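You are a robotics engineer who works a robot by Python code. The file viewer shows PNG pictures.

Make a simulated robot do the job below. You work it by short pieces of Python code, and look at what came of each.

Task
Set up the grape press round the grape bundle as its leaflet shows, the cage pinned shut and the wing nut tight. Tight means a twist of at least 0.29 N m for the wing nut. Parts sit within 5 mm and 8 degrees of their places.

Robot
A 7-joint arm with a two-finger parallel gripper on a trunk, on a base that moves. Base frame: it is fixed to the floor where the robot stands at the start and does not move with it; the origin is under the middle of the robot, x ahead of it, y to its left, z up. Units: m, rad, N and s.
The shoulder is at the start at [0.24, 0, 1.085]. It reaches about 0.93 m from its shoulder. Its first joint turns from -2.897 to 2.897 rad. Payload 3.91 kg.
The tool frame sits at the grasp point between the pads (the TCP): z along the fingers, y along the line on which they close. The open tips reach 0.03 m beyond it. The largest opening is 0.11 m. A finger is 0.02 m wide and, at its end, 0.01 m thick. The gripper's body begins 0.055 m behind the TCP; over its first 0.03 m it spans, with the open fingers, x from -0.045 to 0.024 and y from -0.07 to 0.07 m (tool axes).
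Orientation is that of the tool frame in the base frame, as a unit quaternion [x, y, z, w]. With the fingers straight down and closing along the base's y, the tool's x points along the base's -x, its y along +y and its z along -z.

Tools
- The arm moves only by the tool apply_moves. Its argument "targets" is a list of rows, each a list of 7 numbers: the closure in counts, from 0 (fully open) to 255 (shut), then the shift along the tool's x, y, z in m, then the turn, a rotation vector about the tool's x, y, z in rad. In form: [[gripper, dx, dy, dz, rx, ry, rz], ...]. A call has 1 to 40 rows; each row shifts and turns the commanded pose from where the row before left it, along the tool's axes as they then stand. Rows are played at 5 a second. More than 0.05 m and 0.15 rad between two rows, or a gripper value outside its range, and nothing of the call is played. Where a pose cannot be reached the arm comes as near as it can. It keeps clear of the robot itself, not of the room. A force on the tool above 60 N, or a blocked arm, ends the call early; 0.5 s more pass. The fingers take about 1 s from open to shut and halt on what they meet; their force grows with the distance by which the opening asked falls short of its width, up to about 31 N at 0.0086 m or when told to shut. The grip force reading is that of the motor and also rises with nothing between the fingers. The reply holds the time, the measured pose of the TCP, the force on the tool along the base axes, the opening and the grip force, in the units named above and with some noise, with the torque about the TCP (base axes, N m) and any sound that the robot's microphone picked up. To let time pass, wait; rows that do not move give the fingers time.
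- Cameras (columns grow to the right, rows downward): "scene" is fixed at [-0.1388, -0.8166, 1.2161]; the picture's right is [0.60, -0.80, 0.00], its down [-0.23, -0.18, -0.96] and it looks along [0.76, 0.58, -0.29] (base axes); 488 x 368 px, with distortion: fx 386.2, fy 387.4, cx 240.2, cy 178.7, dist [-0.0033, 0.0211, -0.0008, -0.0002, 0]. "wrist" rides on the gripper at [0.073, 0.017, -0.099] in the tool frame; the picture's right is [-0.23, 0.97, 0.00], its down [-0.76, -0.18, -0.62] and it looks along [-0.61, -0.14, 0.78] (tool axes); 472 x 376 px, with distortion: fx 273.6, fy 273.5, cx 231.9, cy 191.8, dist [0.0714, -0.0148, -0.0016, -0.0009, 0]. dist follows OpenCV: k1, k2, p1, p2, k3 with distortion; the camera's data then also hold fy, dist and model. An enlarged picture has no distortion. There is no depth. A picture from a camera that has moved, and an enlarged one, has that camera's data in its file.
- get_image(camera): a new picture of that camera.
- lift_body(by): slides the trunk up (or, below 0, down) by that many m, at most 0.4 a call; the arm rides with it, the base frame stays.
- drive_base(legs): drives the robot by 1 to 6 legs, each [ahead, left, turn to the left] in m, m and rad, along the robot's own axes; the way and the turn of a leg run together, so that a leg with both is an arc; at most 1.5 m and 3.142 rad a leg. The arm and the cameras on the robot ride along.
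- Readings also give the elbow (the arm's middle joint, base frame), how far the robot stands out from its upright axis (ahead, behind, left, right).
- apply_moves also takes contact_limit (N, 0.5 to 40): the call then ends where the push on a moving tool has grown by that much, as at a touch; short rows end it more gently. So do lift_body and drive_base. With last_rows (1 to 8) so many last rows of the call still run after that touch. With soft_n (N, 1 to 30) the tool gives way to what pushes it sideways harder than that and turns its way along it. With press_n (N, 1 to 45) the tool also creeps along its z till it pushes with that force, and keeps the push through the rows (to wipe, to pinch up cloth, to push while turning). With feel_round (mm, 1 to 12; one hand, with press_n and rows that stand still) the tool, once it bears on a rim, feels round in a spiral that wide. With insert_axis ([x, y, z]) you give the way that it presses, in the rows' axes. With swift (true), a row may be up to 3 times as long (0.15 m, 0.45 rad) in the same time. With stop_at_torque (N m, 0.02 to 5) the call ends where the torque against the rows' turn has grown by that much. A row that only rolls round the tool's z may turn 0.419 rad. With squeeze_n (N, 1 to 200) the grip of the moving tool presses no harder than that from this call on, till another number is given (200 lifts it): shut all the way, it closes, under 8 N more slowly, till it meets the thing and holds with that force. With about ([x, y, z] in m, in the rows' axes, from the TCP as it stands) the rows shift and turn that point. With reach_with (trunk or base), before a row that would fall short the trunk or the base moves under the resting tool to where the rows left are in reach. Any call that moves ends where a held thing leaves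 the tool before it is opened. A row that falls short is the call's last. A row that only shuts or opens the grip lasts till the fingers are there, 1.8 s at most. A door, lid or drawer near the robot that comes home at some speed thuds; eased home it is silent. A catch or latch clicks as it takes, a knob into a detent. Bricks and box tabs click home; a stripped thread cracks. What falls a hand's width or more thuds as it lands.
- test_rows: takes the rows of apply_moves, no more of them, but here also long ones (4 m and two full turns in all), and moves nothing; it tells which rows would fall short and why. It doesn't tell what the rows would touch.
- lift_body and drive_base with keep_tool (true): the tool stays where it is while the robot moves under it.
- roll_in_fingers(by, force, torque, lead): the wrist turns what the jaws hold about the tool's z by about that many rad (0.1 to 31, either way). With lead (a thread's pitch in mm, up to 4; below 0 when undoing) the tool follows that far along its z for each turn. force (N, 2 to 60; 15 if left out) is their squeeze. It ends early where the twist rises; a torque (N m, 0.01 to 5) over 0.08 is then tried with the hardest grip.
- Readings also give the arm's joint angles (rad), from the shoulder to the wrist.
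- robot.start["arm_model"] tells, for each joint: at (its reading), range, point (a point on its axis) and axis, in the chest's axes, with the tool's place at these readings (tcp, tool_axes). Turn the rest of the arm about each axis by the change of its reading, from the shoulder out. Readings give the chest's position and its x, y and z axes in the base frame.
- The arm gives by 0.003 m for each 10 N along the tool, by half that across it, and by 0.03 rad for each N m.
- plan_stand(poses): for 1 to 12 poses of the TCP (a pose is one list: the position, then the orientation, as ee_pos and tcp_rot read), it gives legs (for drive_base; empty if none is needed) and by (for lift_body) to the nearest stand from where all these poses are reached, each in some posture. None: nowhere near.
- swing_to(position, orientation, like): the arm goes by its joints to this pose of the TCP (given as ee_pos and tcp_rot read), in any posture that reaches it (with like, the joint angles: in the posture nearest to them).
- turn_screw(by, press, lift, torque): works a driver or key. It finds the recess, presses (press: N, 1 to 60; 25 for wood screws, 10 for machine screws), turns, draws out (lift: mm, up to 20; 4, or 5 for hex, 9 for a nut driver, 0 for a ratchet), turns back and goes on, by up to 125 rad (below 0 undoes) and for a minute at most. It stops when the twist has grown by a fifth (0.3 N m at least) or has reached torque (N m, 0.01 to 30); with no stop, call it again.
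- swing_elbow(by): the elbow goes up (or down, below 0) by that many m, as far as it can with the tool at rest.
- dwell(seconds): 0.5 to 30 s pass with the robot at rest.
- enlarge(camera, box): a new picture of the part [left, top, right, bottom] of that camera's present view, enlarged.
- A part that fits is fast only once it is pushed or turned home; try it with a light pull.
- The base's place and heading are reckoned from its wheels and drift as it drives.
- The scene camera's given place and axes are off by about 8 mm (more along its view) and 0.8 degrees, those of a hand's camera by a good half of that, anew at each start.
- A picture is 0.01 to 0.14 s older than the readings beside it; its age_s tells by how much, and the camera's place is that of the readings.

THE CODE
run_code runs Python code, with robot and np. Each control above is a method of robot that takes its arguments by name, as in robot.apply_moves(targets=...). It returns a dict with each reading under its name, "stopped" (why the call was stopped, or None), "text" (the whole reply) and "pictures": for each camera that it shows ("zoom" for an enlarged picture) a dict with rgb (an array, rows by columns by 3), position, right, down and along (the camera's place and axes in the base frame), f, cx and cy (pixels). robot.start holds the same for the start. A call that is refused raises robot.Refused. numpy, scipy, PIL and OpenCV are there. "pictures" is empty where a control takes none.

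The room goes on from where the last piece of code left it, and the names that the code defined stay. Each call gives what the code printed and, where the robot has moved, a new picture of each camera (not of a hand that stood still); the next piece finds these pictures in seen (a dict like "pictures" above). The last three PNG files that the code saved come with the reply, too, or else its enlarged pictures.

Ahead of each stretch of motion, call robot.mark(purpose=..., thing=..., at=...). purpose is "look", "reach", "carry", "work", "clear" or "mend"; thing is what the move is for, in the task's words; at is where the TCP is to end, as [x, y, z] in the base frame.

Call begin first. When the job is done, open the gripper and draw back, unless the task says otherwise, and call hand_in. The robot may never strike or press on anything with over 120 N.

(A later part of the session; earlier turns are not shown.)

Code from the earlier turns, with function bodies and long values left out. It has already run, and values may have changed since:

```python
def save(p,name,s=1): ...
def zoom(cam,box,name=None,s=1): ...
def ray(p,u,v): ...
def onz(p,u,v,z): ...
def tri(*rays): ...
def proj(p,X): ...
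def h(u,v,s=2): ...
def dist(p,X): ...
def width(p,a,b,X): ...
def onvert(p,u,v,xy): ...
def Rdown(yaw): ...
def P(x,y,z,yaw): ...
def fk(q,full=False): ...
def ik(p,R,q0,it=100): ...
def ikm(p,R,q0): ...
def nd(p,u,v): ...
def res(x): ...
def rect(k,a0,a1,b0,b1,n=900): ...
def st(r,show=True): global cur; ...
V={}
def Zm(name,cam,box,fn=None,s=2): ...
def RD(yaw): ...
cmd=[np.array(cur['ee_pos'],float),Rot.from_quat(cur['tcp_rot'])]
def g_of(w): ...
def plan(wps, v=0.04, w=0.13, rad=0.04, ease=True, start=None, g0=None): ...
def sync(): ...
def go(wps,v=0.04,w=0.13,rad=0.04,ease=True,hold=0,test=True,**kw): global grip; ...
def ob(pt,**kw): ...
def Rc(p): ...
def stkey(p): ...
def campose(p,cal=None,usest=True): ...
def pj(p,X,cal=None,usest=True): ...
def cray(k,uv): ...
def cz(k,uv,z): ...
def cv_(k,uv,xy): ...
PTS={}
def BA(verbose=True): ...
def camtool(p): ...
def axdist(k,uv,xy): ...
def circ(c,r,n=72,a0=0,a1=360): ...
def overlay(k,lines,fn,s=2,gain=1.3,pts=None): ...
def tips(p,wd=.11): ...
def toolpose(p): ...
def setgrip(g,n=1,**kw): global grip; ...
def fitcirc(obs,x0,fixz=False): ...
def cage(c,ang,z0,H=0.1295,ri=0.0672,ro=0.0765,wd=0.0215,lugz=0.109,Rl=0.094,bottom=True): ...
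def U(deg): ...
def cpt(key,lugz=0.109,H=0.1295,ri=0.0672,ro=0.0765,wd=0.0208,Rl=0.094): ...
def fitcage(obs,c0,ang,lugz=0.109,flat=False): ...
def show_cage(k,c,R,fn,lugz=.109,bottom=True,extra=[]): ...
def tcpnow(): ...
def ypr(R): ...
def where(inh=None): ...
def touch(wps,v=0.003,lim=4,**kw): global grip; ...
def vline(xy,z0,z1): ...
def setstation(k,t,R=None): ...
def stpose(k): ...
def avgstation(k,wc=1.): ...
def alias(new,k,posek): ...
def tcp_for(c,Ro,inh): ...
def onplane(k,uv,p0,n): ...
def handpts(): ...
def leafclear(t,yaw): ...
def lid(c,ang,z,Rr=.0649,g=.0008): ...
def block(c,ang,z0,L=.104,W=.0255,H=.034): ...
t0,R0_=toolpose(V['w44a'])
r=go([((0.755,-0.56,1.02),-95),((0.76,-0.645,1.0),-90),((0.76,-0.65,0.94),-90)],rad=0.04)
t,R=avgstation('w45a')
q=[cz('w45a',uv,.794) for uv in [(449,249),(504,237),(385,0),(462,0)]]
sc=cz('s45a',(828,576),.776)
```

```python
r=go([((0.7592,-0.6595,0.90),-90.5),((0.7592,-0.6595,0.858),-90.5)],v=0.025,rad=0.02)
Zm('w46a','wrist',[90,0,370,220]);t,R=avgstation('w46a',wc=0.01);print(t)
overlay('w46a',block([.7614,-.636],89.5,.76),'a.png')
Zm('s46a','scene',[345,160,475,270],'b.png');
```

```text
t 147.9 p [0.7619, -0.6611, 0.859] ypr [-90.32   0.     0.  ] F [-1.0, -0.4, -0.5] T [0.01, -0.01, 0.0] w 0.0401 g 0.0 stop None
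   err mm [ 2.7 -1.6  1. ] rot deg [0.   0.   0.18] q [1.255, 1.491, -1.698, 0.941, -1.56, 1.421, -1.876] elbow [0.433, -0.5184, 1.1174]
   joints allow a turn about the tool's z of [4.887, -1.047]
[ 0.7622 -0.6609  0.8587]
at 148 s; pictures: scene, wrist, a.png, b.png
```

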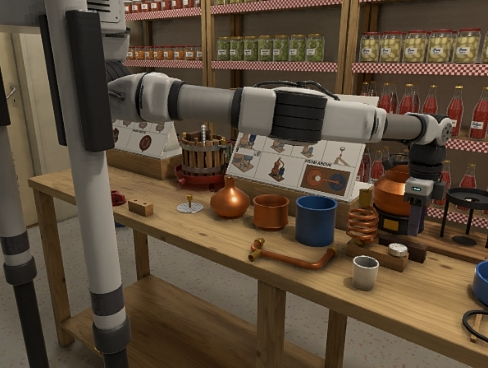

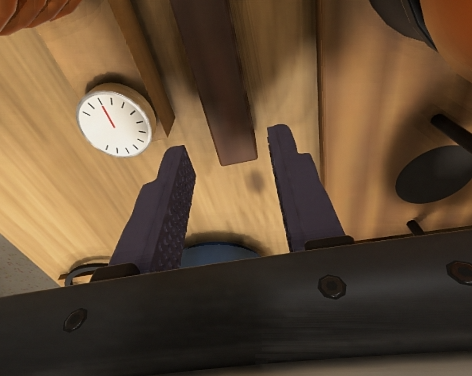

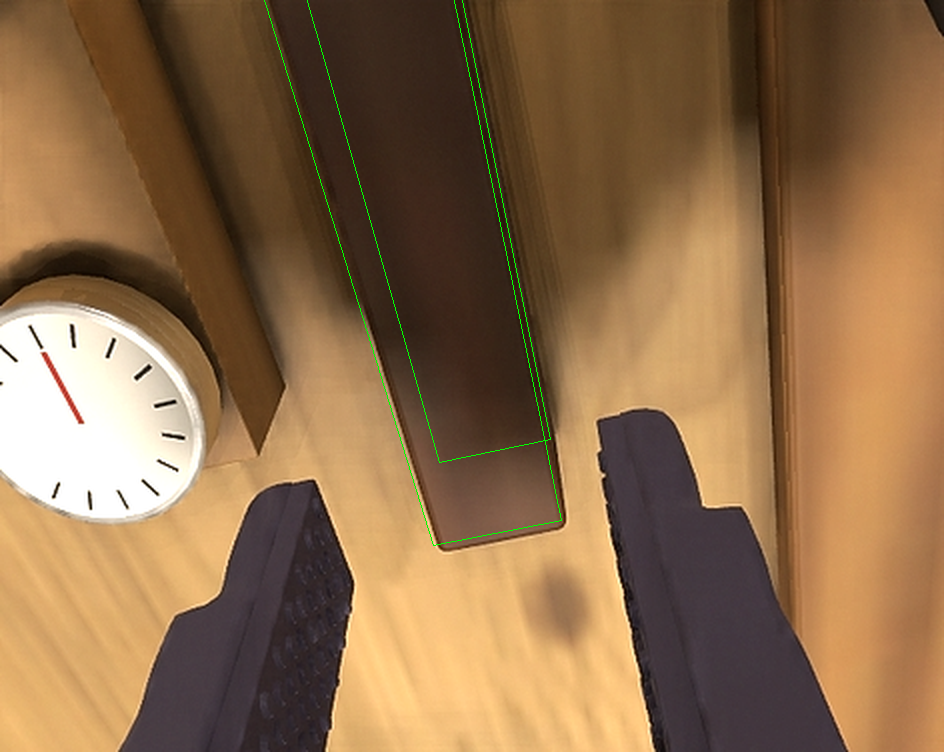

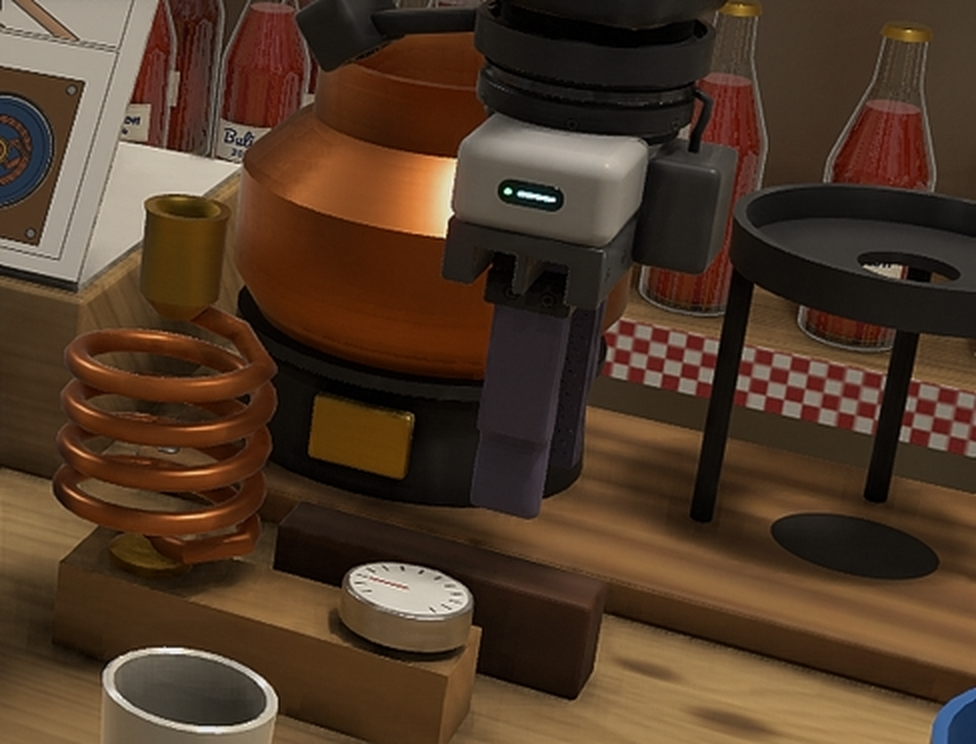

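```python
r=go([((0.7594,-0.6595,0.8135),-90.5)],v=0.011,contact_limit=6)
assert not r['stopped']
r=setgrip(255,1)
assert 0.02<r['gripper_width']<0.028
Zm('w47a','wrist',[90,0,370,220]);tg,Rg_=avgstation('w47a',wc=.3);print(tg)
robot.mark(purpose='carry',thing='second block',at=[0.862,0.077,0.968])
r=go([((0.7594,-0.6595,1.02),-90.5),((0.72,-0.3,1.04),-135),((0.745,0.07,1.015),-180),((0.838,0.073,1.005),-180)],v=0.042,rad=0.06,hold=1)
Zm('w48a','wrist',[60,0,340,220],'a.png');t,R=avgstation('w48a',wc=.3);print(t)
Zm('s48a','scene',[170,110,240,165],'b.png');
```

```text
t 150.2 p [0.7619, -0.6616, 0.8155] ypr [-90.32   0.     0.  ] F [-0.1, 0.5, 0.4] T [-0.03, 0.02, -0.03] w 0.0401 g 0.1 stop None
   err mm [ 2.5 -2.1  2. ] rot deg [0.   0.   0.18] q [1.232, 1.429, -1.726, 0.885, -1.585, 1.363, -1.901] elbow [0.4418, -0.5141, 1.093]
   joints allow a turn about the tool's z of [4.887, -1.047]
t 151.2 p [0.7618, -0.6626, 0.8149] ypr [-90.32   0.     0.  ] F [0.8, 0.3, -0.2] T [0.01, -0.05, 0.0] w 0.0253 g 30.4 stop None
[ 0.7613 -0.6617  0.8146]
t 157.0 p [0.8375, 0.073, 1.0049] ypr [-179.88   -0.23   -0.23] F [0.2, 1.0, -0.4] T [0.02, 0.03, 0.01] w 0.0253 g 30.9 stop None
   err mm [-0.5  0.  -0.1] rot deg [0.23 0.23 0.11] q [0.215, 1.819, -1.73, 1.332, -1.288, 1.48, 1.079] elbow [0.6384, -0.225, 1.2347]
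   joints allow a turn about the tool's z of [1.92, -4.014]
[0.838  0.073  1.0047]
at 157 s; pictures: scene, wrist, a.png, b.png
```

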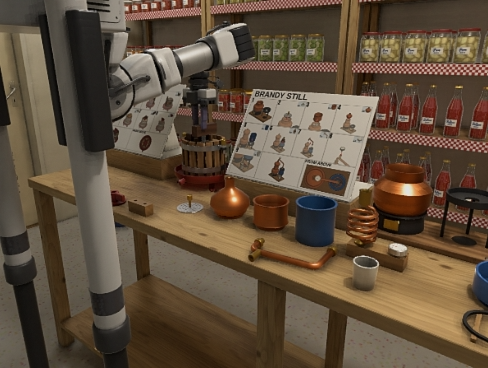

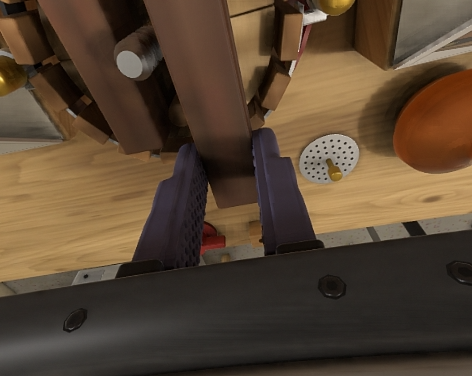

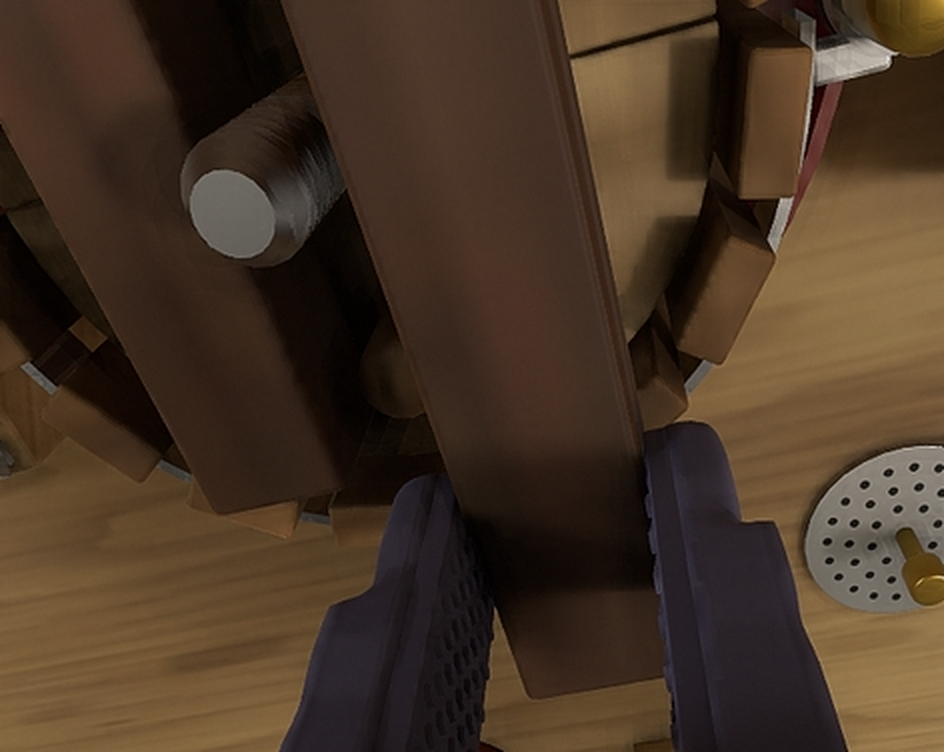

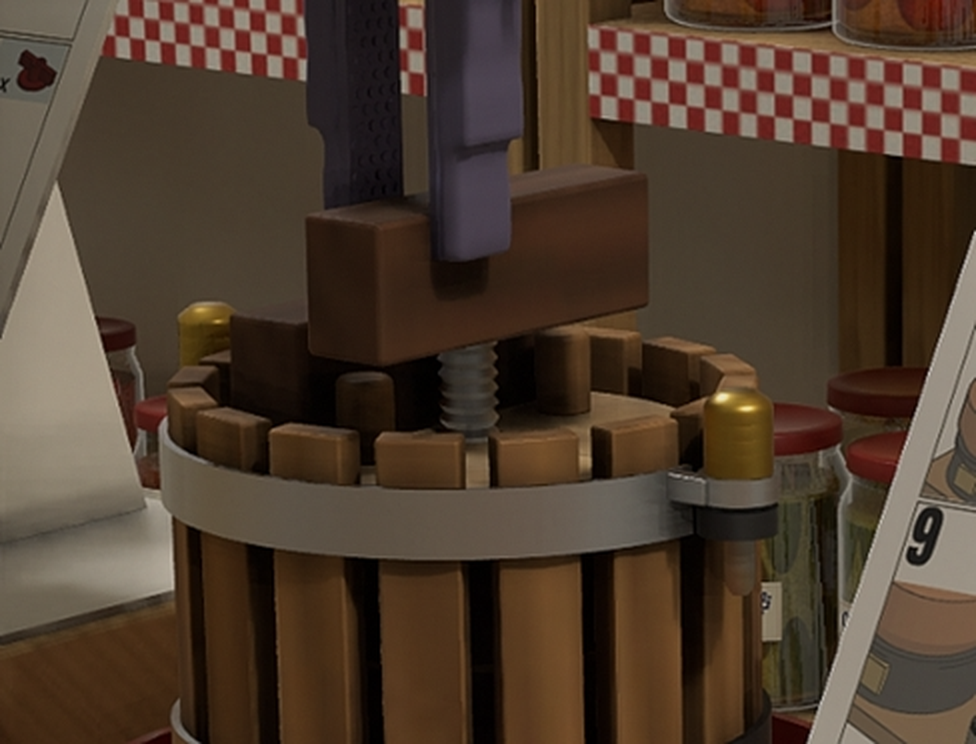

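```python
zt_=t[2]-(tg[2]-.794)
q=[cz('w48a',uv,zt_) for uv in [(530,700),(663,678),(280,0),(444,470),(559,0),(644,430)]];print(q)
print('yaw',np.degrees(np.arctan2(*(q[2]-q[3])[[1,0]])),np.degrees(np.arctan2(*(q[4]-q[5])[[1,0]])))
tp=fitcirc({'w48a':[(188,207),(275,220),(226,169),(238,258)]},[.886,.1,.9766,.0048],True);print(tp)
print('block1',[cz('w48a',uv,.9482) for uv in [(218,515),(343,488),(0,125),(130,375)]])
bk=np.array([q[0][0]+.052,np.mean([a[1] for a in q[2:]])]);print(bk,bk-tp[0][:2])
```

```text
[array([0.8096, 0.0856, 0.984 ]), array([0.8095, 0.0639, 0.984 ]), array([0.9058, 0.0858, 0.984 ]), array([0.8525, 0.0862, 0.984 ]), array([0.8996, 0.0589, 0.984 ]), array([0.8522, 0.0591, 0.984 ])]
yaw -0.4552655757823312 -0.23343008917340394
(array([0.8872, 0.1023, 0.9766, 0.0051]), array([ 0.3,  0.3, -0.3, -0.3,  0. ]))
block1 [array([0.8351, 0.1393, 0.9482]), array([0.8353, 0.1149, 0.9482]), array([0.9004, 0.14  , 0.9482]), array([0.863 , 0.1412, 0.9482])]
[0.8616 0.0725] [-0.0256 -0.0299]
at 157 s; pictures: none, as the robot has not moved
```

```python
r=go([((0.8625,0.079,1.003),-179.8),((0.8625,0.079,0.992),-179.8)],v=0.01,rad=0.006)
r=touch([((0.8625,0.079,0.965),-179.8)],v=0.004,lim=4)
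Zm('w49a','wrist',[60,0,340,220],'a.png');t,R=avgstation('w49a',wc=.3);print(t)
zt_=t[2]-(tg[2]-.794)
```

```text
t 158.7 p [0.8621, 0.0769, 0.9907] ypr [-179.88   -0.23   -0.23] F [-0.7, -0.1, -1.1] T [-0.01, 0.04, 0.01] w 0.0253 g 30.8 stop None
   err mm [-0.4 -2.1 -1.3] rot deg [ 0.23  0.23 -0.09] q [0.161, 1.782, -1.752, 1.21, -1.306, 1.48, 1.012] elbow [0.644, -0.2103, 1.2187]
   joints allow a turn about the tool's z of [2.269, -4.014]
t 160.7 p [0.8633, 0.0779, 0.9697] ypr [-179.54    0.11    0.  ] F [-0.5, 0.3, 1.8] T [0.02, 0.0, -0.03] w 0.0253 g 31.4 stop stopped in row 7: the force on the tool changed by as much as was asked; the commanded pose now lies on the row's line, as far along as the tool got
[0.8636 0.0778 0.9694]
at 161 s; pictures: scene, wrist, a.png
```

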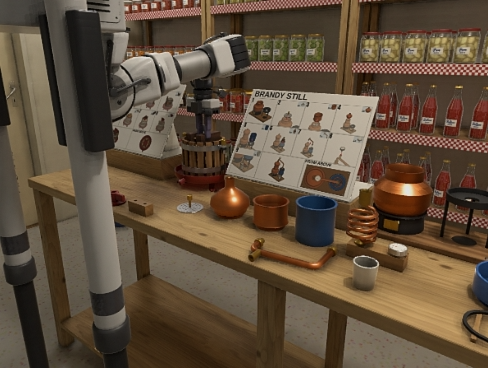

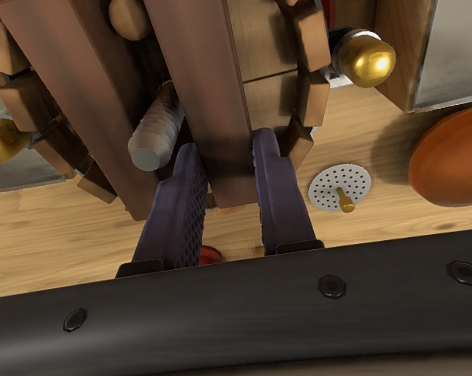

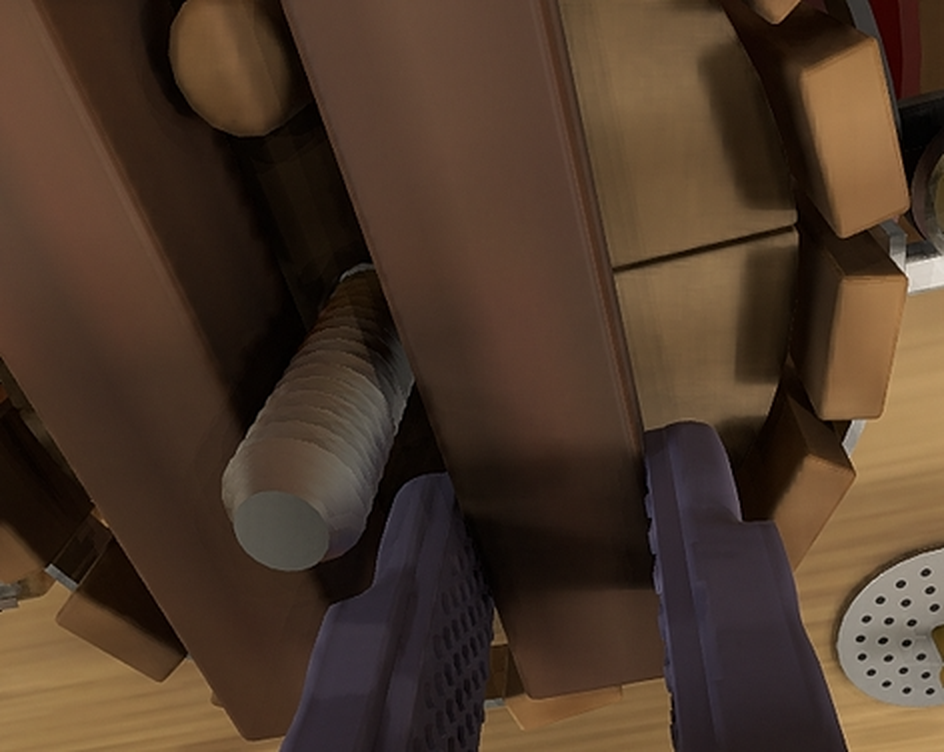

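```python
tp=fitcirc({'w49a':[(233,522),(328,540),(274,491),(288,571)]},[.886,.1,.9766,.0048],True);print(tp)
q=[cz('w49a',uv,zt_) for uv in [(530,700),(280,0),(444,470),(559,0),(644,430)]];print('block rel. spindle',q[0][0]+.052-tp[0][0],np.mean([a[1] for a in q[1:]])-tp[0][1])
wt=[cz('w1a',uv,.7946) for uv in [(552,236),(890,168)]];e=wt[1]-wt[0];an=np.degrees(np.arctan2(e[1],e[0]));print(wt,an,np.linalg.norm(e),PTS['nut'])
nut=PTS['nut']+[0,-.0045,0]
print('flange',[cv_('S_nut',uv,PTS['nut'])[2] for uv in [(268,416)]],'hub r',axdist('S_nut',(172,250),PTS['nut']),axdist('S_nut',(341,220),PTS['nut']),'hole',axdist('S_nut',(209,226),PTS['nut']),axdist('S_nut',(300,220),PTS['nut']))
robot.mark(purpose='clear',thing='second block',at=[0.85,0.08,1.025])
r=setgrip(g_of(.033),2)
r=go([((0.8625,0.079,1.005),-179.8),((0.848,0.082,1.025),-179.8)],v=0.025,rad=0.012,ease=False)
Zm('w50a','wrist',[20,0,400,250]);avgstation('w50a',wc=.5)
C2=np.array([.8865,.1022,.8062])
overlay('w50a',block(C2[:2]+[0,.0237],0,.9142)+block(C2[:2]-[0,.0237],0,.9142)+[circ([*C2[:2],.9766],.0048)],'a.png')
robot.mark(purpose='reach',thing='wing nut',at=[nut[0],nut[1],0.803])
r=go([((0.77,0.10,1.02),-165),((nut[0]+.02,nut[1]-.01,0.92),an-180,g_of(.055)),((nut[0],nut[1],0.855),an-180)],rad=0.05)
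Zm('w51a','wrist',[90,0,370,260],'b.png');t,R=avgstation('w51a',wc=.5);print(t)
Zm('s51a','scene',[170,110,240,165],'c.png');
```

```text
(array([0.8886, 0.1025, 0.9766, 0.0049]), array([-0.1, -0.1,  0.1,  0.1, -0. ]))
block rel. spindle -0.0011456496589259402 -0.025002320783115428
[array([0.5584, 0.1514, 0.7946]), array([0.5627, 0.2532, 0.7946])] 87.59464795422481 0.10187162016181385 [0.561  0.202  0.7954]
flange [np.float64(0.7550215483733407)] hub r -0.015707372573816384 0.016225253854858006 hole -0.008426876194780554 0.008567895553901887
t 161.9 p [0.8625, 0.0779, 0.9702] ypr [-179.77    0.     -0.11] F [-0.1, 0.1, -0.5] T [0.02, -0.01, 0.01] w 0.033 g 0.1 stop None
t 162.9 p [0.8475, 0.0812, 1.0251] ypr [-179.77    0.     -0.11] F [0.4, -0.5, 0.8] T [-0.01, 0.0, -0.02] w 0.033 g 0.2 stop None
   err mm [-0.5 -0.8  0.1] rot deg [0.11 0.   0.03] q [0.178, 1.836, -1.717, 1.26, -1.272, 1.517, 1.049] elbow [0.6392, -0.2176, 1.2401]
   joints allow a turn about the tool's z of [2.094, -4.014]
t 166.4 p [0.5614, 0.1946, 0.8558] ypr [-92.27  -0.08   0.24] F [-0.2, 0.1, 0.5] T [-0.04, -0.04, 0.0] w 0.0542 g 0.1 stop None
   err mm [ 0.4 -2.9  0.8] rot deg [-0.09 -0.24  0.14] q [-0.044, 1.637, -1.852, 1.897, -1.6, 1.286, 0.401] elbow [0.6501, -0.1394, 1.1629]
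   joints allow a turn about the tool's z of [2.618, -3.316]
[0.5609 0.1959 0.8554]
at 166 s; pictures: scene, wrist, a.png, b.png, c.png
```

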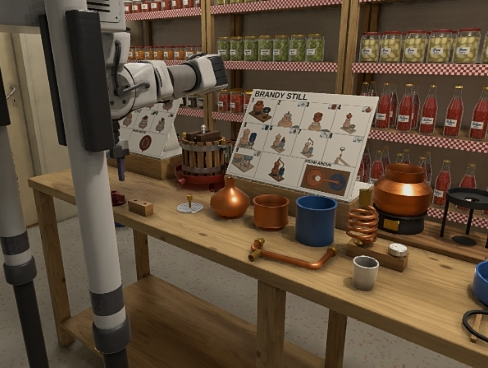

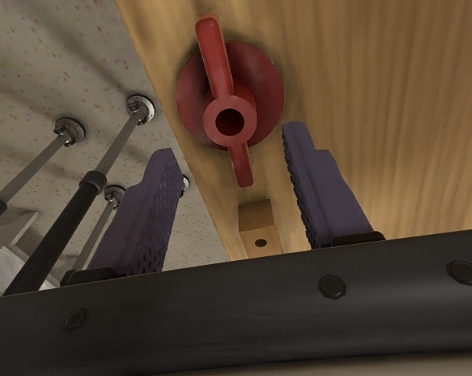

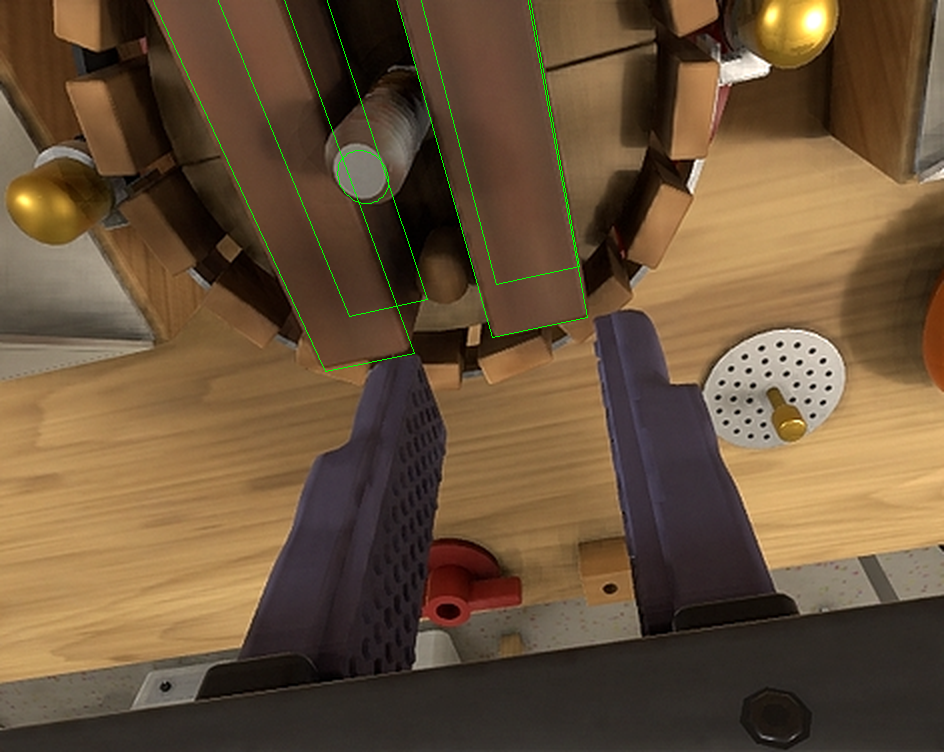

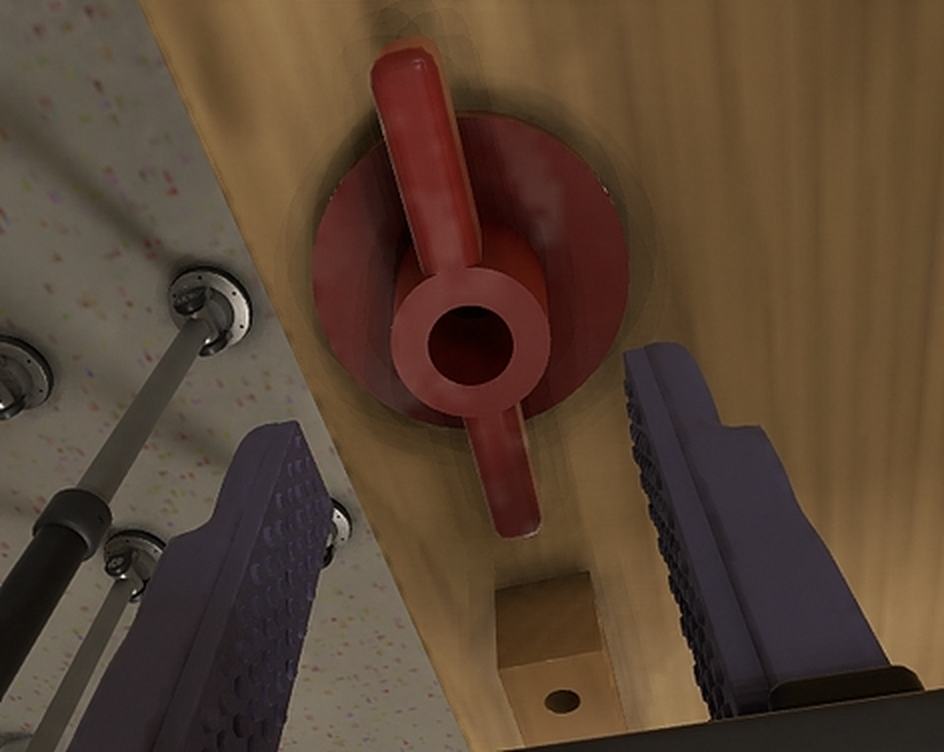

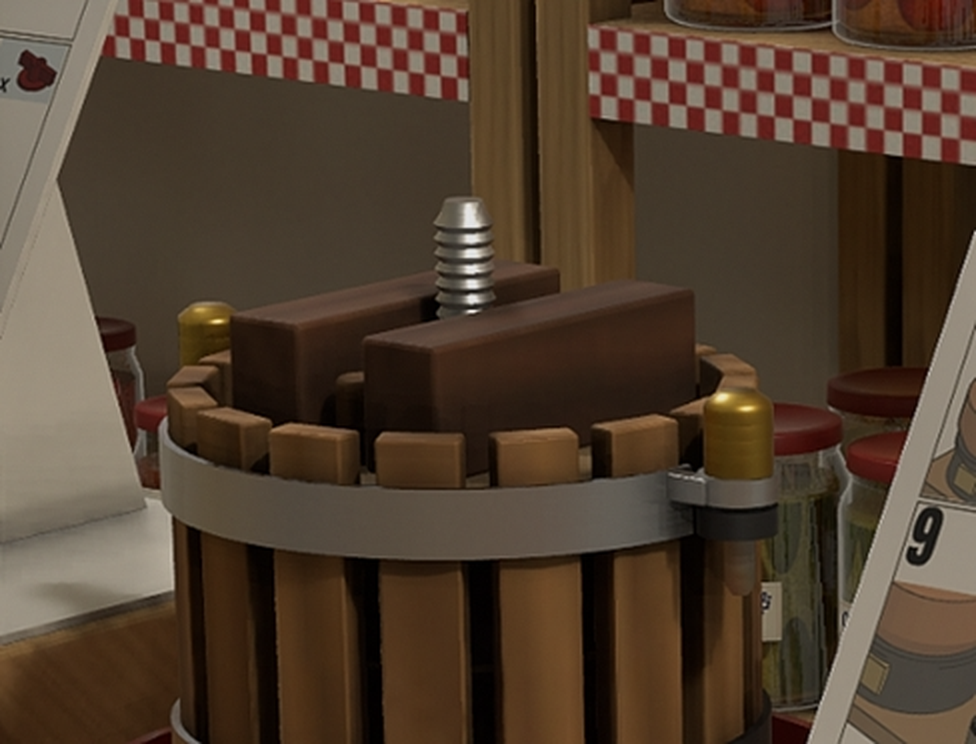

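```python
hb=fitcirc({'w51a':[(391,343),(551,340),(470,417),(470,266),(413,396),(528,393)]},[.561,.197,.7954,.016],True);print(hb)
ho=fitcirc({'w51a':[(428,346),(514,344),(471,305),(471,385)]},[.561,.197,.7954,.0085],True);print(ho)
fl=fitcirc({'w51a':[(314,275),(629,265),(450,428),(580,385),(350,372)]},[.561,.197,.7675,.036],True);print(fl)
w=[cz('w51a',uv,.7954) for uv in [(403,52),(518,536)]];e=w[0]-w[1];an=np.degrees(np.arctan2(e[1],e[0]));print(w,an)
fe=PTS['nut'][:2]+.0355*np.array([-.566,-.824]);print('flange top/bottom',cv_('S_nut',(268,426),fe)[2],cv_('S_nut',(268,459),fe)[2],'wing bottom',cv_('S_nut',(395,382),[.5583,.151])[2])
print('tip rel',fitcirc({'w50a':[(338,170),(388,175),(361,143),(365,200)]},[.886,.1,.9766,.0048],True))
```

```text
(array([0.5619, 0.1982, 0.7954, 0.016 ]), array([-0.9,  0.4,  0. ,  0.2,  1.3, -0.9, -0. ]))
(array([0.562 , 0.1982, 0.7954, 0.0085]), array([ 0.2,  0.2, -0.2, -0.2,  0. ]))
(array([0.5621, 0.1985, 0.7675, 0.0354]), array([-0.2,  0.4,  0.7, -0.9, -0. , -0. ]))
[array([0.5652, 0.2496, 0.7954]), array([0.5598, 0.1492, 0.7954])] 86.93015938560704
flange top/bottom 0.7660271310977581 0.7592868311014714 wing bottom 0.7751868800000388
tip rel (array([0.8875, 0.1019, 0.9766, 0.0049]), array([-1.2, -1.2,  1. ,  1.2, -0. ]))
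at 166 s; pictures: none, as the robot has not moved
```

```python
r=go([((0.5621,0.1999,0.84),-93),((0.5621,0.1999,0.8025),-93)],v=0.016,rad=0.01)
r=setgrip(255,1)
assert 0.027<r['gripper_width']<0.036
Zm('w52a','wrist',[130,40,330,260],'a.png');tg,Rg_=avgstation('w52a',wc=.5);print(tg)
```

```text
t 167.6 p [0.5615, 0.1968, 0.8031] ypr [-92.76  -0.24   0.25] F [-0.4, 0.3, 0.0] T [0.01, 0.0, 0.03] w 0.0542 g 0.0 stop None
   err mm [-0.6 -3.1  0.6] rot deg [-0.25 -0.24  0.25] q [-0.072, 1.564, -1.936, 1.843, -1.682, 1.227, 0.412] elbow [0.6468, -0.1282, 1.1327]
   joints allow a turn about the tool's z of [2.618, -3.316]
t 168.9 p [0.5616, 0.197, 0.8034] ypr [-92.76  -0.15   0.33] F [0.1, 0.7, 0.2] T [-0.03, -0.11, 0.03] w 0.0329 g 30.5 stop None
[0.5615 0.1975 0.8028]
at 169 s; pictures: scene, wrist, a.png
```

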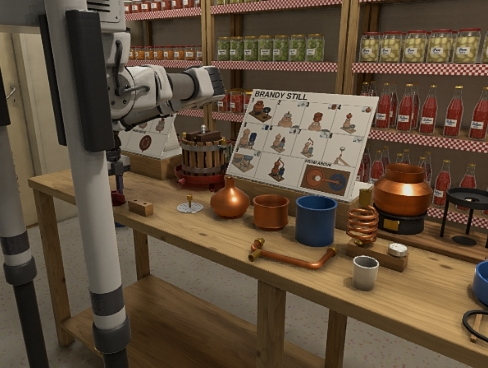

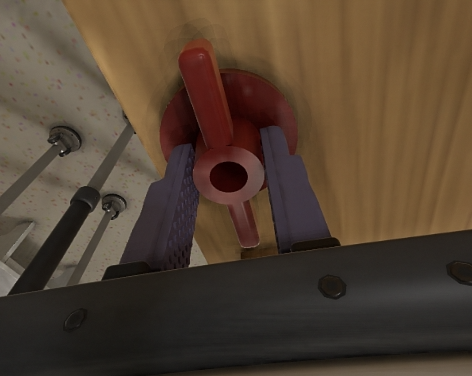

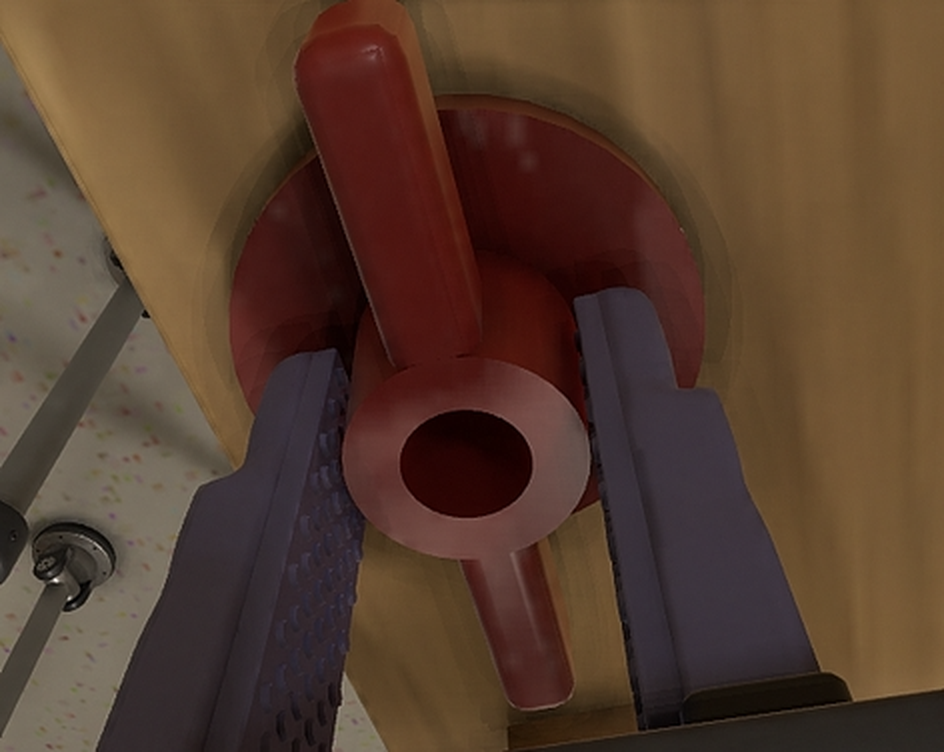

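```python
ho=fitcirc({'w52a':[(400,464),(532,464),(466,410),(466,518)]},[.561,.197,.7954,.0085],True);hb=fitcirc({'w52a':[(343,455),(589,455),(466,558),(466,357)]},[.561,.197,.7954,.016],True)
print(ho,hb);inN=Rg_.inv().apply(hb[0][:3]-tg);print(inN)
w=[cz('w52a',uv,.7954) for uv in [(343,32),(538,708)]];e=w[0]-w[1];print(np.degrees(np.arctan2(e[1],e[0])),ypr(Rg_))
robot.mark(purpose='carry',thing='wing nut',at=[0.8868,0.1022,1.012])
wps=[((0.5621,0.1999,0.88),-88),((0.72,0.13,1.04),-20),((0.82,0.103,1.045),30),((0.8868,0.103,1.045),30),((0.8868,0.103,1.028),30)]
rows,p,R_,g=plan(wps,.04,.14,.03);print(len(rows),robot.test_rows(targets=rows)['text'])
rows,p,R_,g=plan([((0.8868,0.103,1.012),30)],4,6,start=(cmd[0],cmd[1]),ease=False)
print(robot.test_rows(targets=rows+[[255,0,0,0,0,0,0.4]]*14)['text'])
```

```text
(array([0.5616, 0.1982, 0.7954, 0.0085]), array([-0.2, -0.2,  0.2,  0.2, -0. ])) (array([0.5617, 0.1983, 0.7954, 0.0157]), array([-0.1, -0.1,  0.1,  0.1, -0. ]))
[0.0008 0.0002 0.0074]
86.84175526678015 [-92.85  -0.16   0.21]
21 every row is in reach
every row is in reach
at 169 s; pictures: scene, wrist
```

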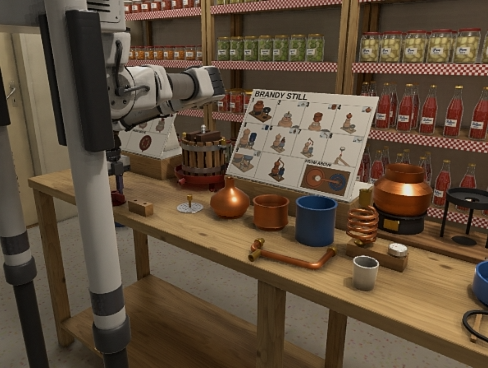

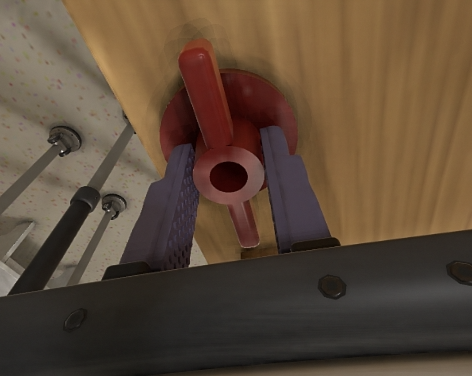

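```python
wps=[((0.5621,0.1999,0.88),-88),((0.72,0.13,1.04),-20),((0.82,0.103,1.045),30),((0.8875,0.103,1.045),30),((0.8875,0.103,1.03),30)]
r=go(wps,v=.04,w=.14,rad=.03,hold=1)
Zm('w53a','wrist',[60,0,400,270],'a.png');t,R=avgstation('w53a',wc=.5);print(t)
Zm('s53a','scene',[182,100,226,140],'b.png');
overlay('w53a',block(C2[:2]+[0,.0237],0,.9142)[1:]+block(C2[:2]-[0,.0247],0,.9142)[1:]+cage(C2,0,.7995,bottom=False)[:8]+cage(C2,180,.7995,bottom=False)[:8],'c.png')
```

```text
t 173.7 p [0.889, 0.1043, 1.0295] ypr [30.27  0.17 -0.19] F [0.0, 0.0, -3.0] T [0.0, 0.01, -0.01] w 0.0329 g 30.8 stop None
   err mm [ 1.5  1.3 -0.5] rot deg [-0.25  0.05  0.27] q [0.033, 1.714, -1.569, 0.97, -1.456, 1.656, -2.73] elbow [0.6456, -0.1644, 1.2009]
   joints allow a turn about the tool's z of [5.76, -0.175]
[0.8882 0.1034 1.0294]
at 174 s; pictures: scene, wrist, a.png, b.png, c.png
```

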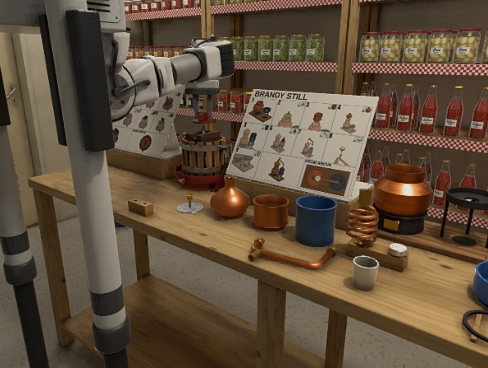

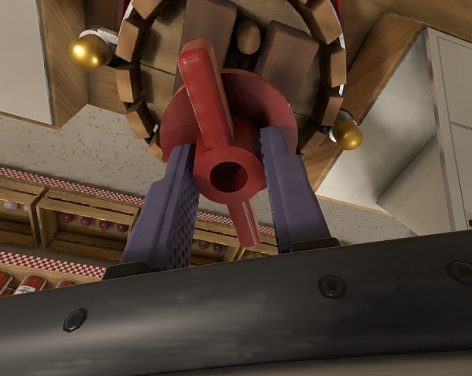

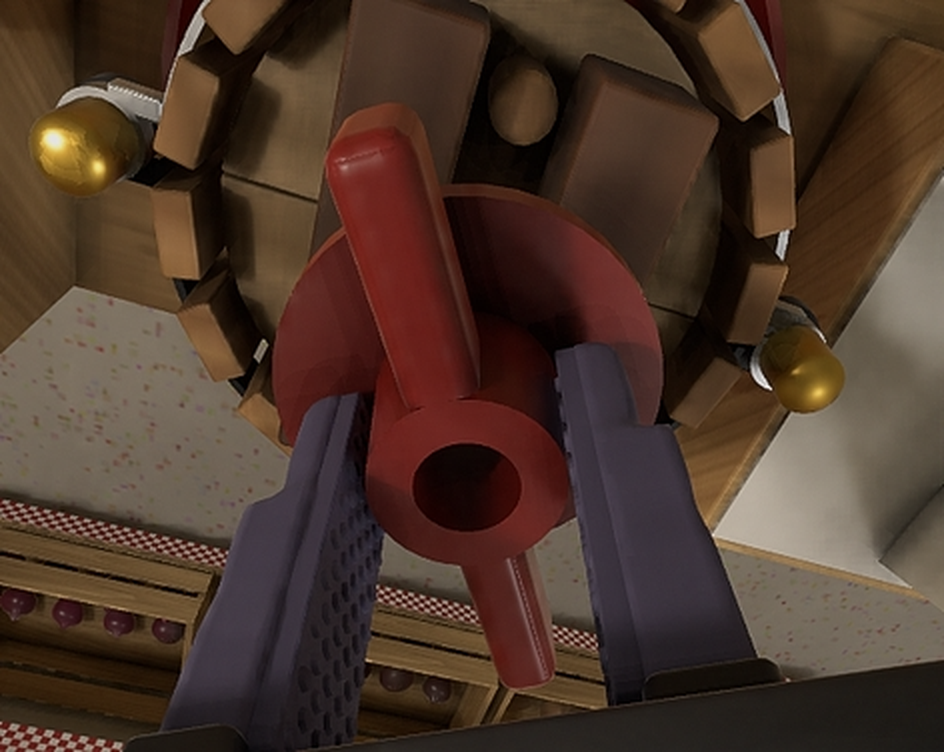

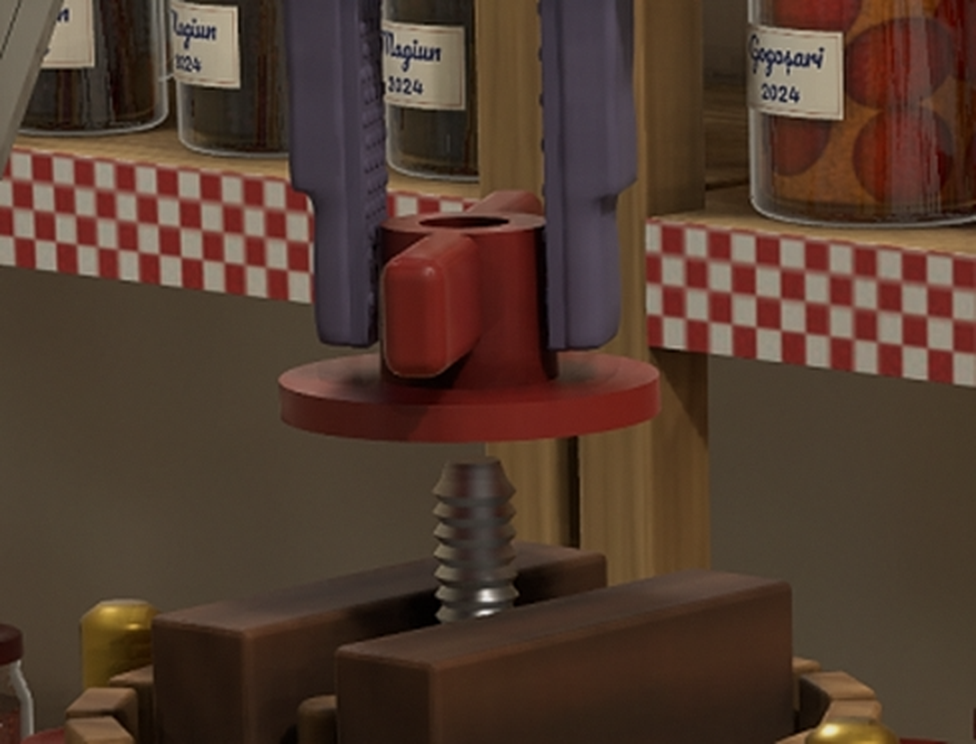

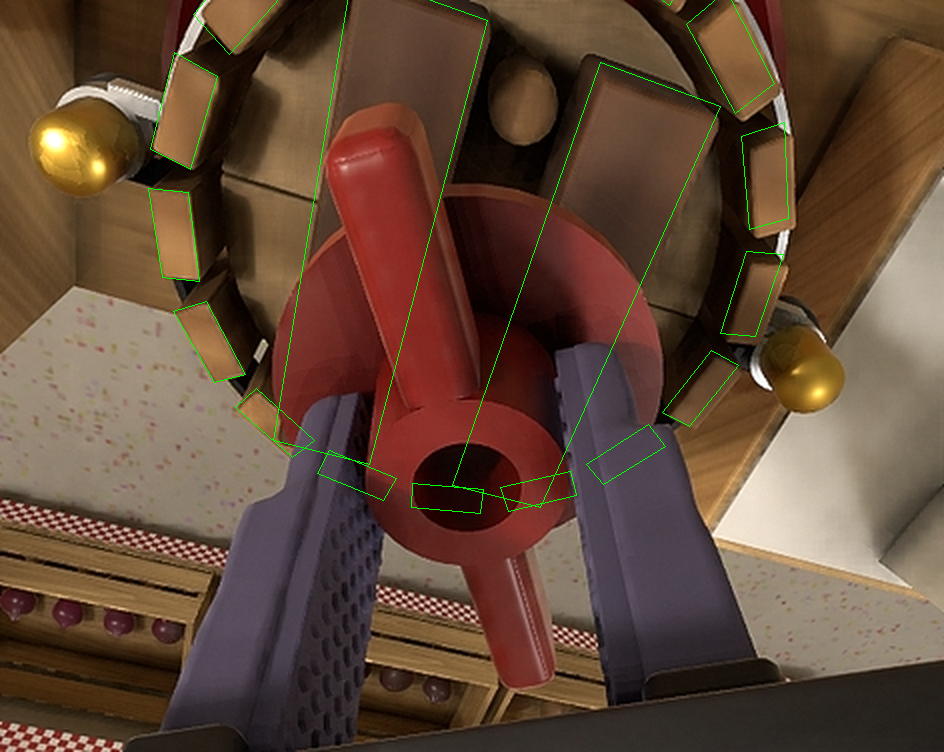

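```python
r=touch([((0.887,0.1028,1.004),30)],v=0.003,lim=4)
Zm('s54a','scene',[182,100,226,140],'a.png');t,R=where()
```

```text
t 175.9 p [0.8877, 0.1022, 1.0108] ypr [30.27 -0.3  -0.2 ] F [1.4, 2.5, -4.3] T [0.07, -0.03, -0.02] w 0.033 g 30.4 stop stopped in row 9: the force on the tool changed by as much as was asked; the commanded pose now lies on the row's line, as far along as the tool got
tcp [0.8887 0.1031 1.0096] [30.25 -0.33 -0.21] cmd [0.8871 0.1029 1.0108]
at 176 s; pictures: scene, wrist, a.png
```

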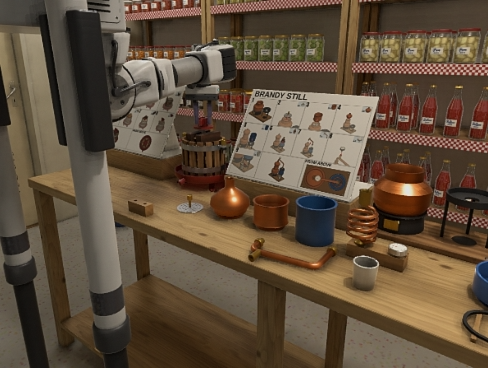

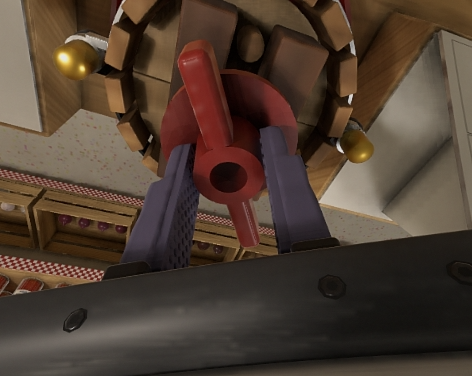

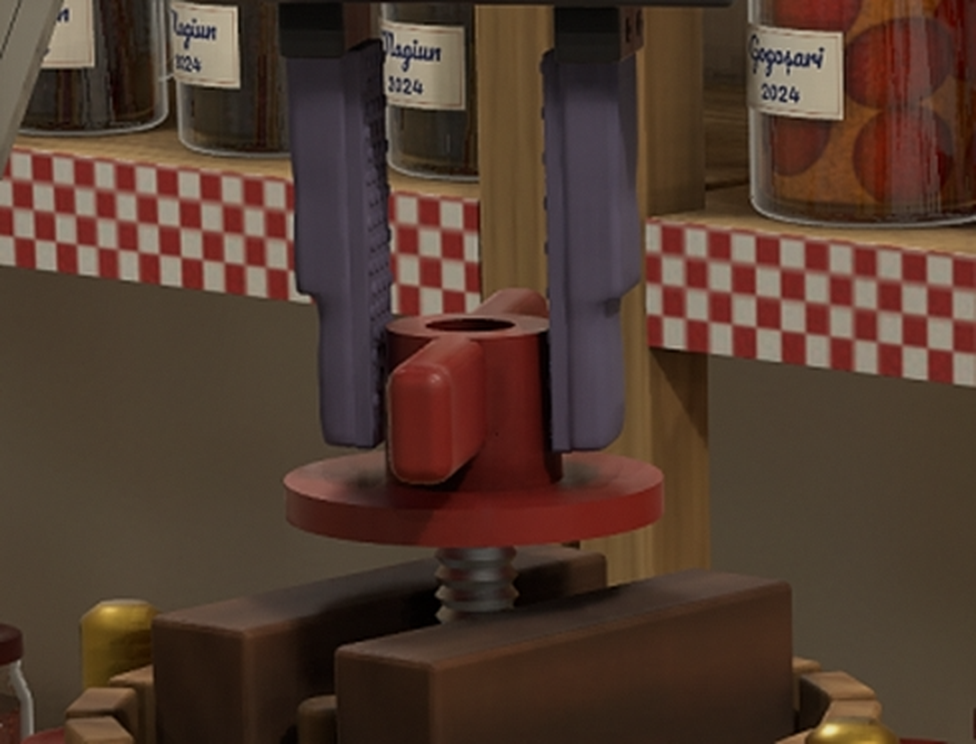

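```python
robot.mark(purpose='work',thing='wing nut',at=[0.887,0.103,0.991])
PITCH=0.004
yawc=30.0
def turn(ang,step=0.35,lead=PITCH,g=255,hold=2,dz0=0,**kw):
    global yawc
    n=int(np.ceil(abs(ang)/step))+1;sp=np.ones(n);sp[0]=sp[-1]=.5;a=sp/sp.sum()*ang
    rows=[[int(g),0,0,float(x/(2*np.pi)*lead+(dz0 if i==0 else 0)),0,0,float(x)] for i,x in enumerate(a)]+[[int(g),0,0,0,0,0,0]]*hold
    r=st(robot.apply_moves(targets=rows,**kw))
    print({k:r[k] for k in r if k not in robot.start and k!='pictures'},r['joint angles'])
    if not r['stopped']:
        yawc-=np.degrees(ang);cmd[1]=RD(yawc);cmd[0]=cmd[0]-[0,0,ang/(2*np.pi)*lead+dz0]
    return r
try:
    r=turn(5.6,step=.3,dz0=.0008,stop_at_torque=0.22)
except robot.Refused as e: print('refused',e)
Zm('s55a','scene',[182,100,226,140],'a.png');
```

```text
t 180.5 p [0.8877, 0.1015, 1.0063] ypr [69.32 -0.16  0.03] F [2.6, 2.5, -0.2] T [0.02, -0.05, 0.05] w 0.033 g 30.9 stop None
{'mean force': [2.69, 1.76, 0.09], "joints allow a turn about the tool's z of": [0.175, -5.76]} [0.031, 1.808, -1.815, 1.0, -1.239, 1.496, 2.857]
at 180 s; pictures: scene, wrist, a.png
```

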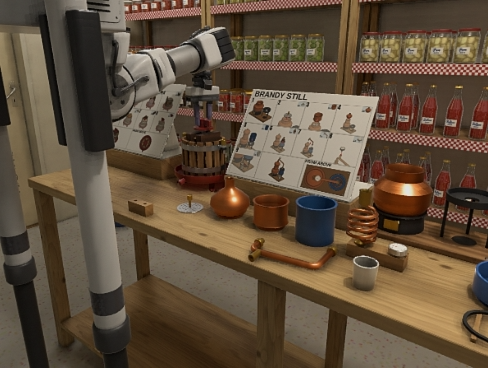

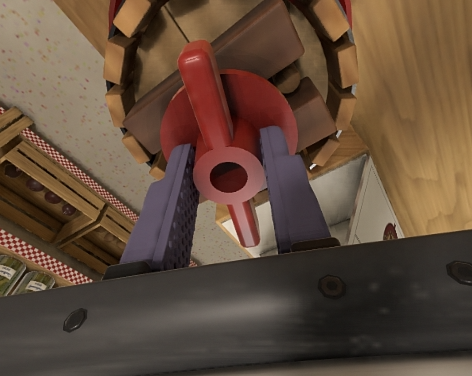

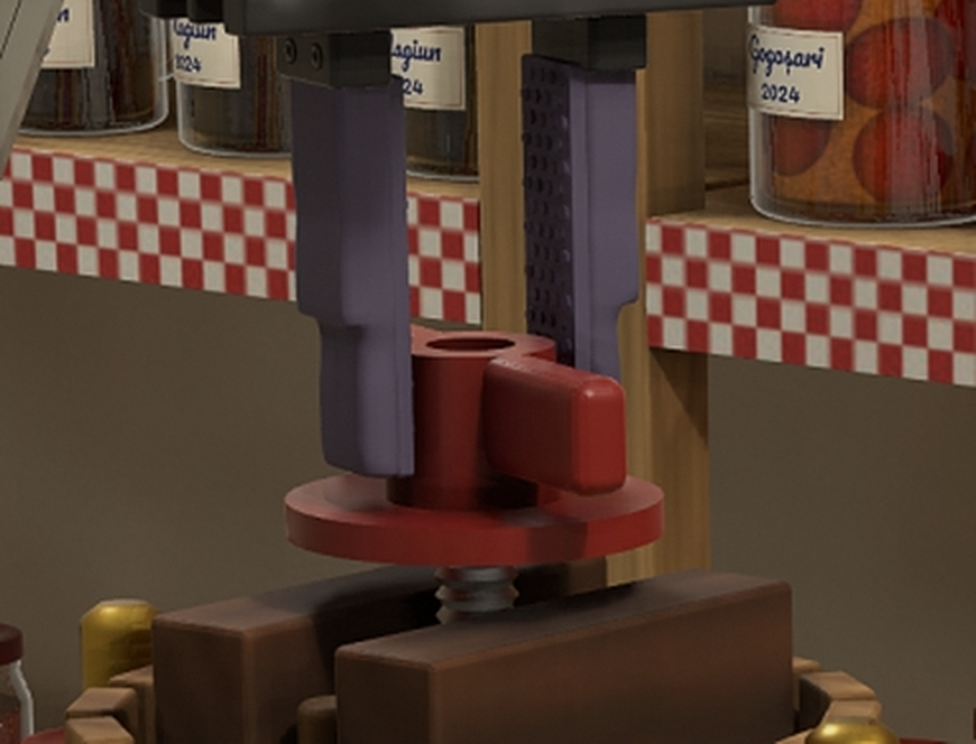

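```python
fe=np.array([.886,.1065])+.0354*np.array([-.743,-.669])
def nutz(k,v): return cv_(k,(474,v),fe)[2]
print('nut bottom',nutz('s53a',442),nutz('s54a',545),nutz('s55a',565))
print('block top',cv_('s55a',(432,668),[.8335,.069])[2],cv_('s55a',(792,583),[.9375,.069])[2],cv_('s55a',(243,633),[.834,.1175])[2],'spindle tip',cv_('s53a',(472,461),[.886,.1065])[2])
```

```text
nut bottom 0.9860442038253177 0.9668433365918293 0.9630959002290546
block top 0.9494688636893636 0.9499379809523383 0.9500809554208417 spindle tip 0.9765622059935095
at 180 s; pictures: none, as the robot has not moved
```

```python
SP=np.array([0.8872,0.1026,0.]);print(cmd[0],yawc)
FO=0.0607*U(yawc+90);z_start=cmd[0][2]+0.004
def crankrows(phis,rs,zs):
    rows=[];p=cmd[0].copy();R=cmd[1]
    for ph,rr,z in zip(phis,rs,zs):
        pn=SP+rr*U(ph)+FO;pn[2]=z;rows.append([0]+[float(a) for a in R.inv().apply(pn-p)]+[0,0,0]);p=pn
    return rows,p
def zof(ph): return z_start-np.maximum(0,(-86-ph))/360*0.00405
r=setgrip(0,1)
ph0=yawc-90+360
steps=np.r_[6,14,20,22,np.full(25,28.0),15,8];phis=ph0-np.cumsum(steps);print(ph0,phis[-1])
rs=np.r_[0.052,0.043,np.full(len(phis)-2,0.038)]
rows,p=crankrows(phis,rs,zof(phis));print(robot.test_rows(targets=rows)['text'],r['gripper_width'])
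assert r['gripper_width']>0.105
r=st(robot.apply_moves(targets=rows));cmd[0]=p;print(r['stopped'])
Zm('s56a','scene',[182,100,226,140],'a.png');
```

```text
[0.8871 0.1029 1.0064] -290.85636527326096
t 182.0 p [0.8878, 0.1017, 1.0064] ypr [69.22  0.    0.  ] F [-0.1, -0.4, -0.4] T [-0.01, 0.0, -0.01] w 0.1096 g 0.1 stop None
-20.856365273260963 -805.856365273261
every row is in reach 0.1096
t 188.6 p [0.8335, 0.0848, 1.0022] ypr [69.32  0.16 -0.03] F [0.5, -0.7, 0.7] T [-0.02, -0.04, -0.03] w 0.1097 g 0.4 stop None
None
at 189 s; pictures: scene, wrist, a.png
```

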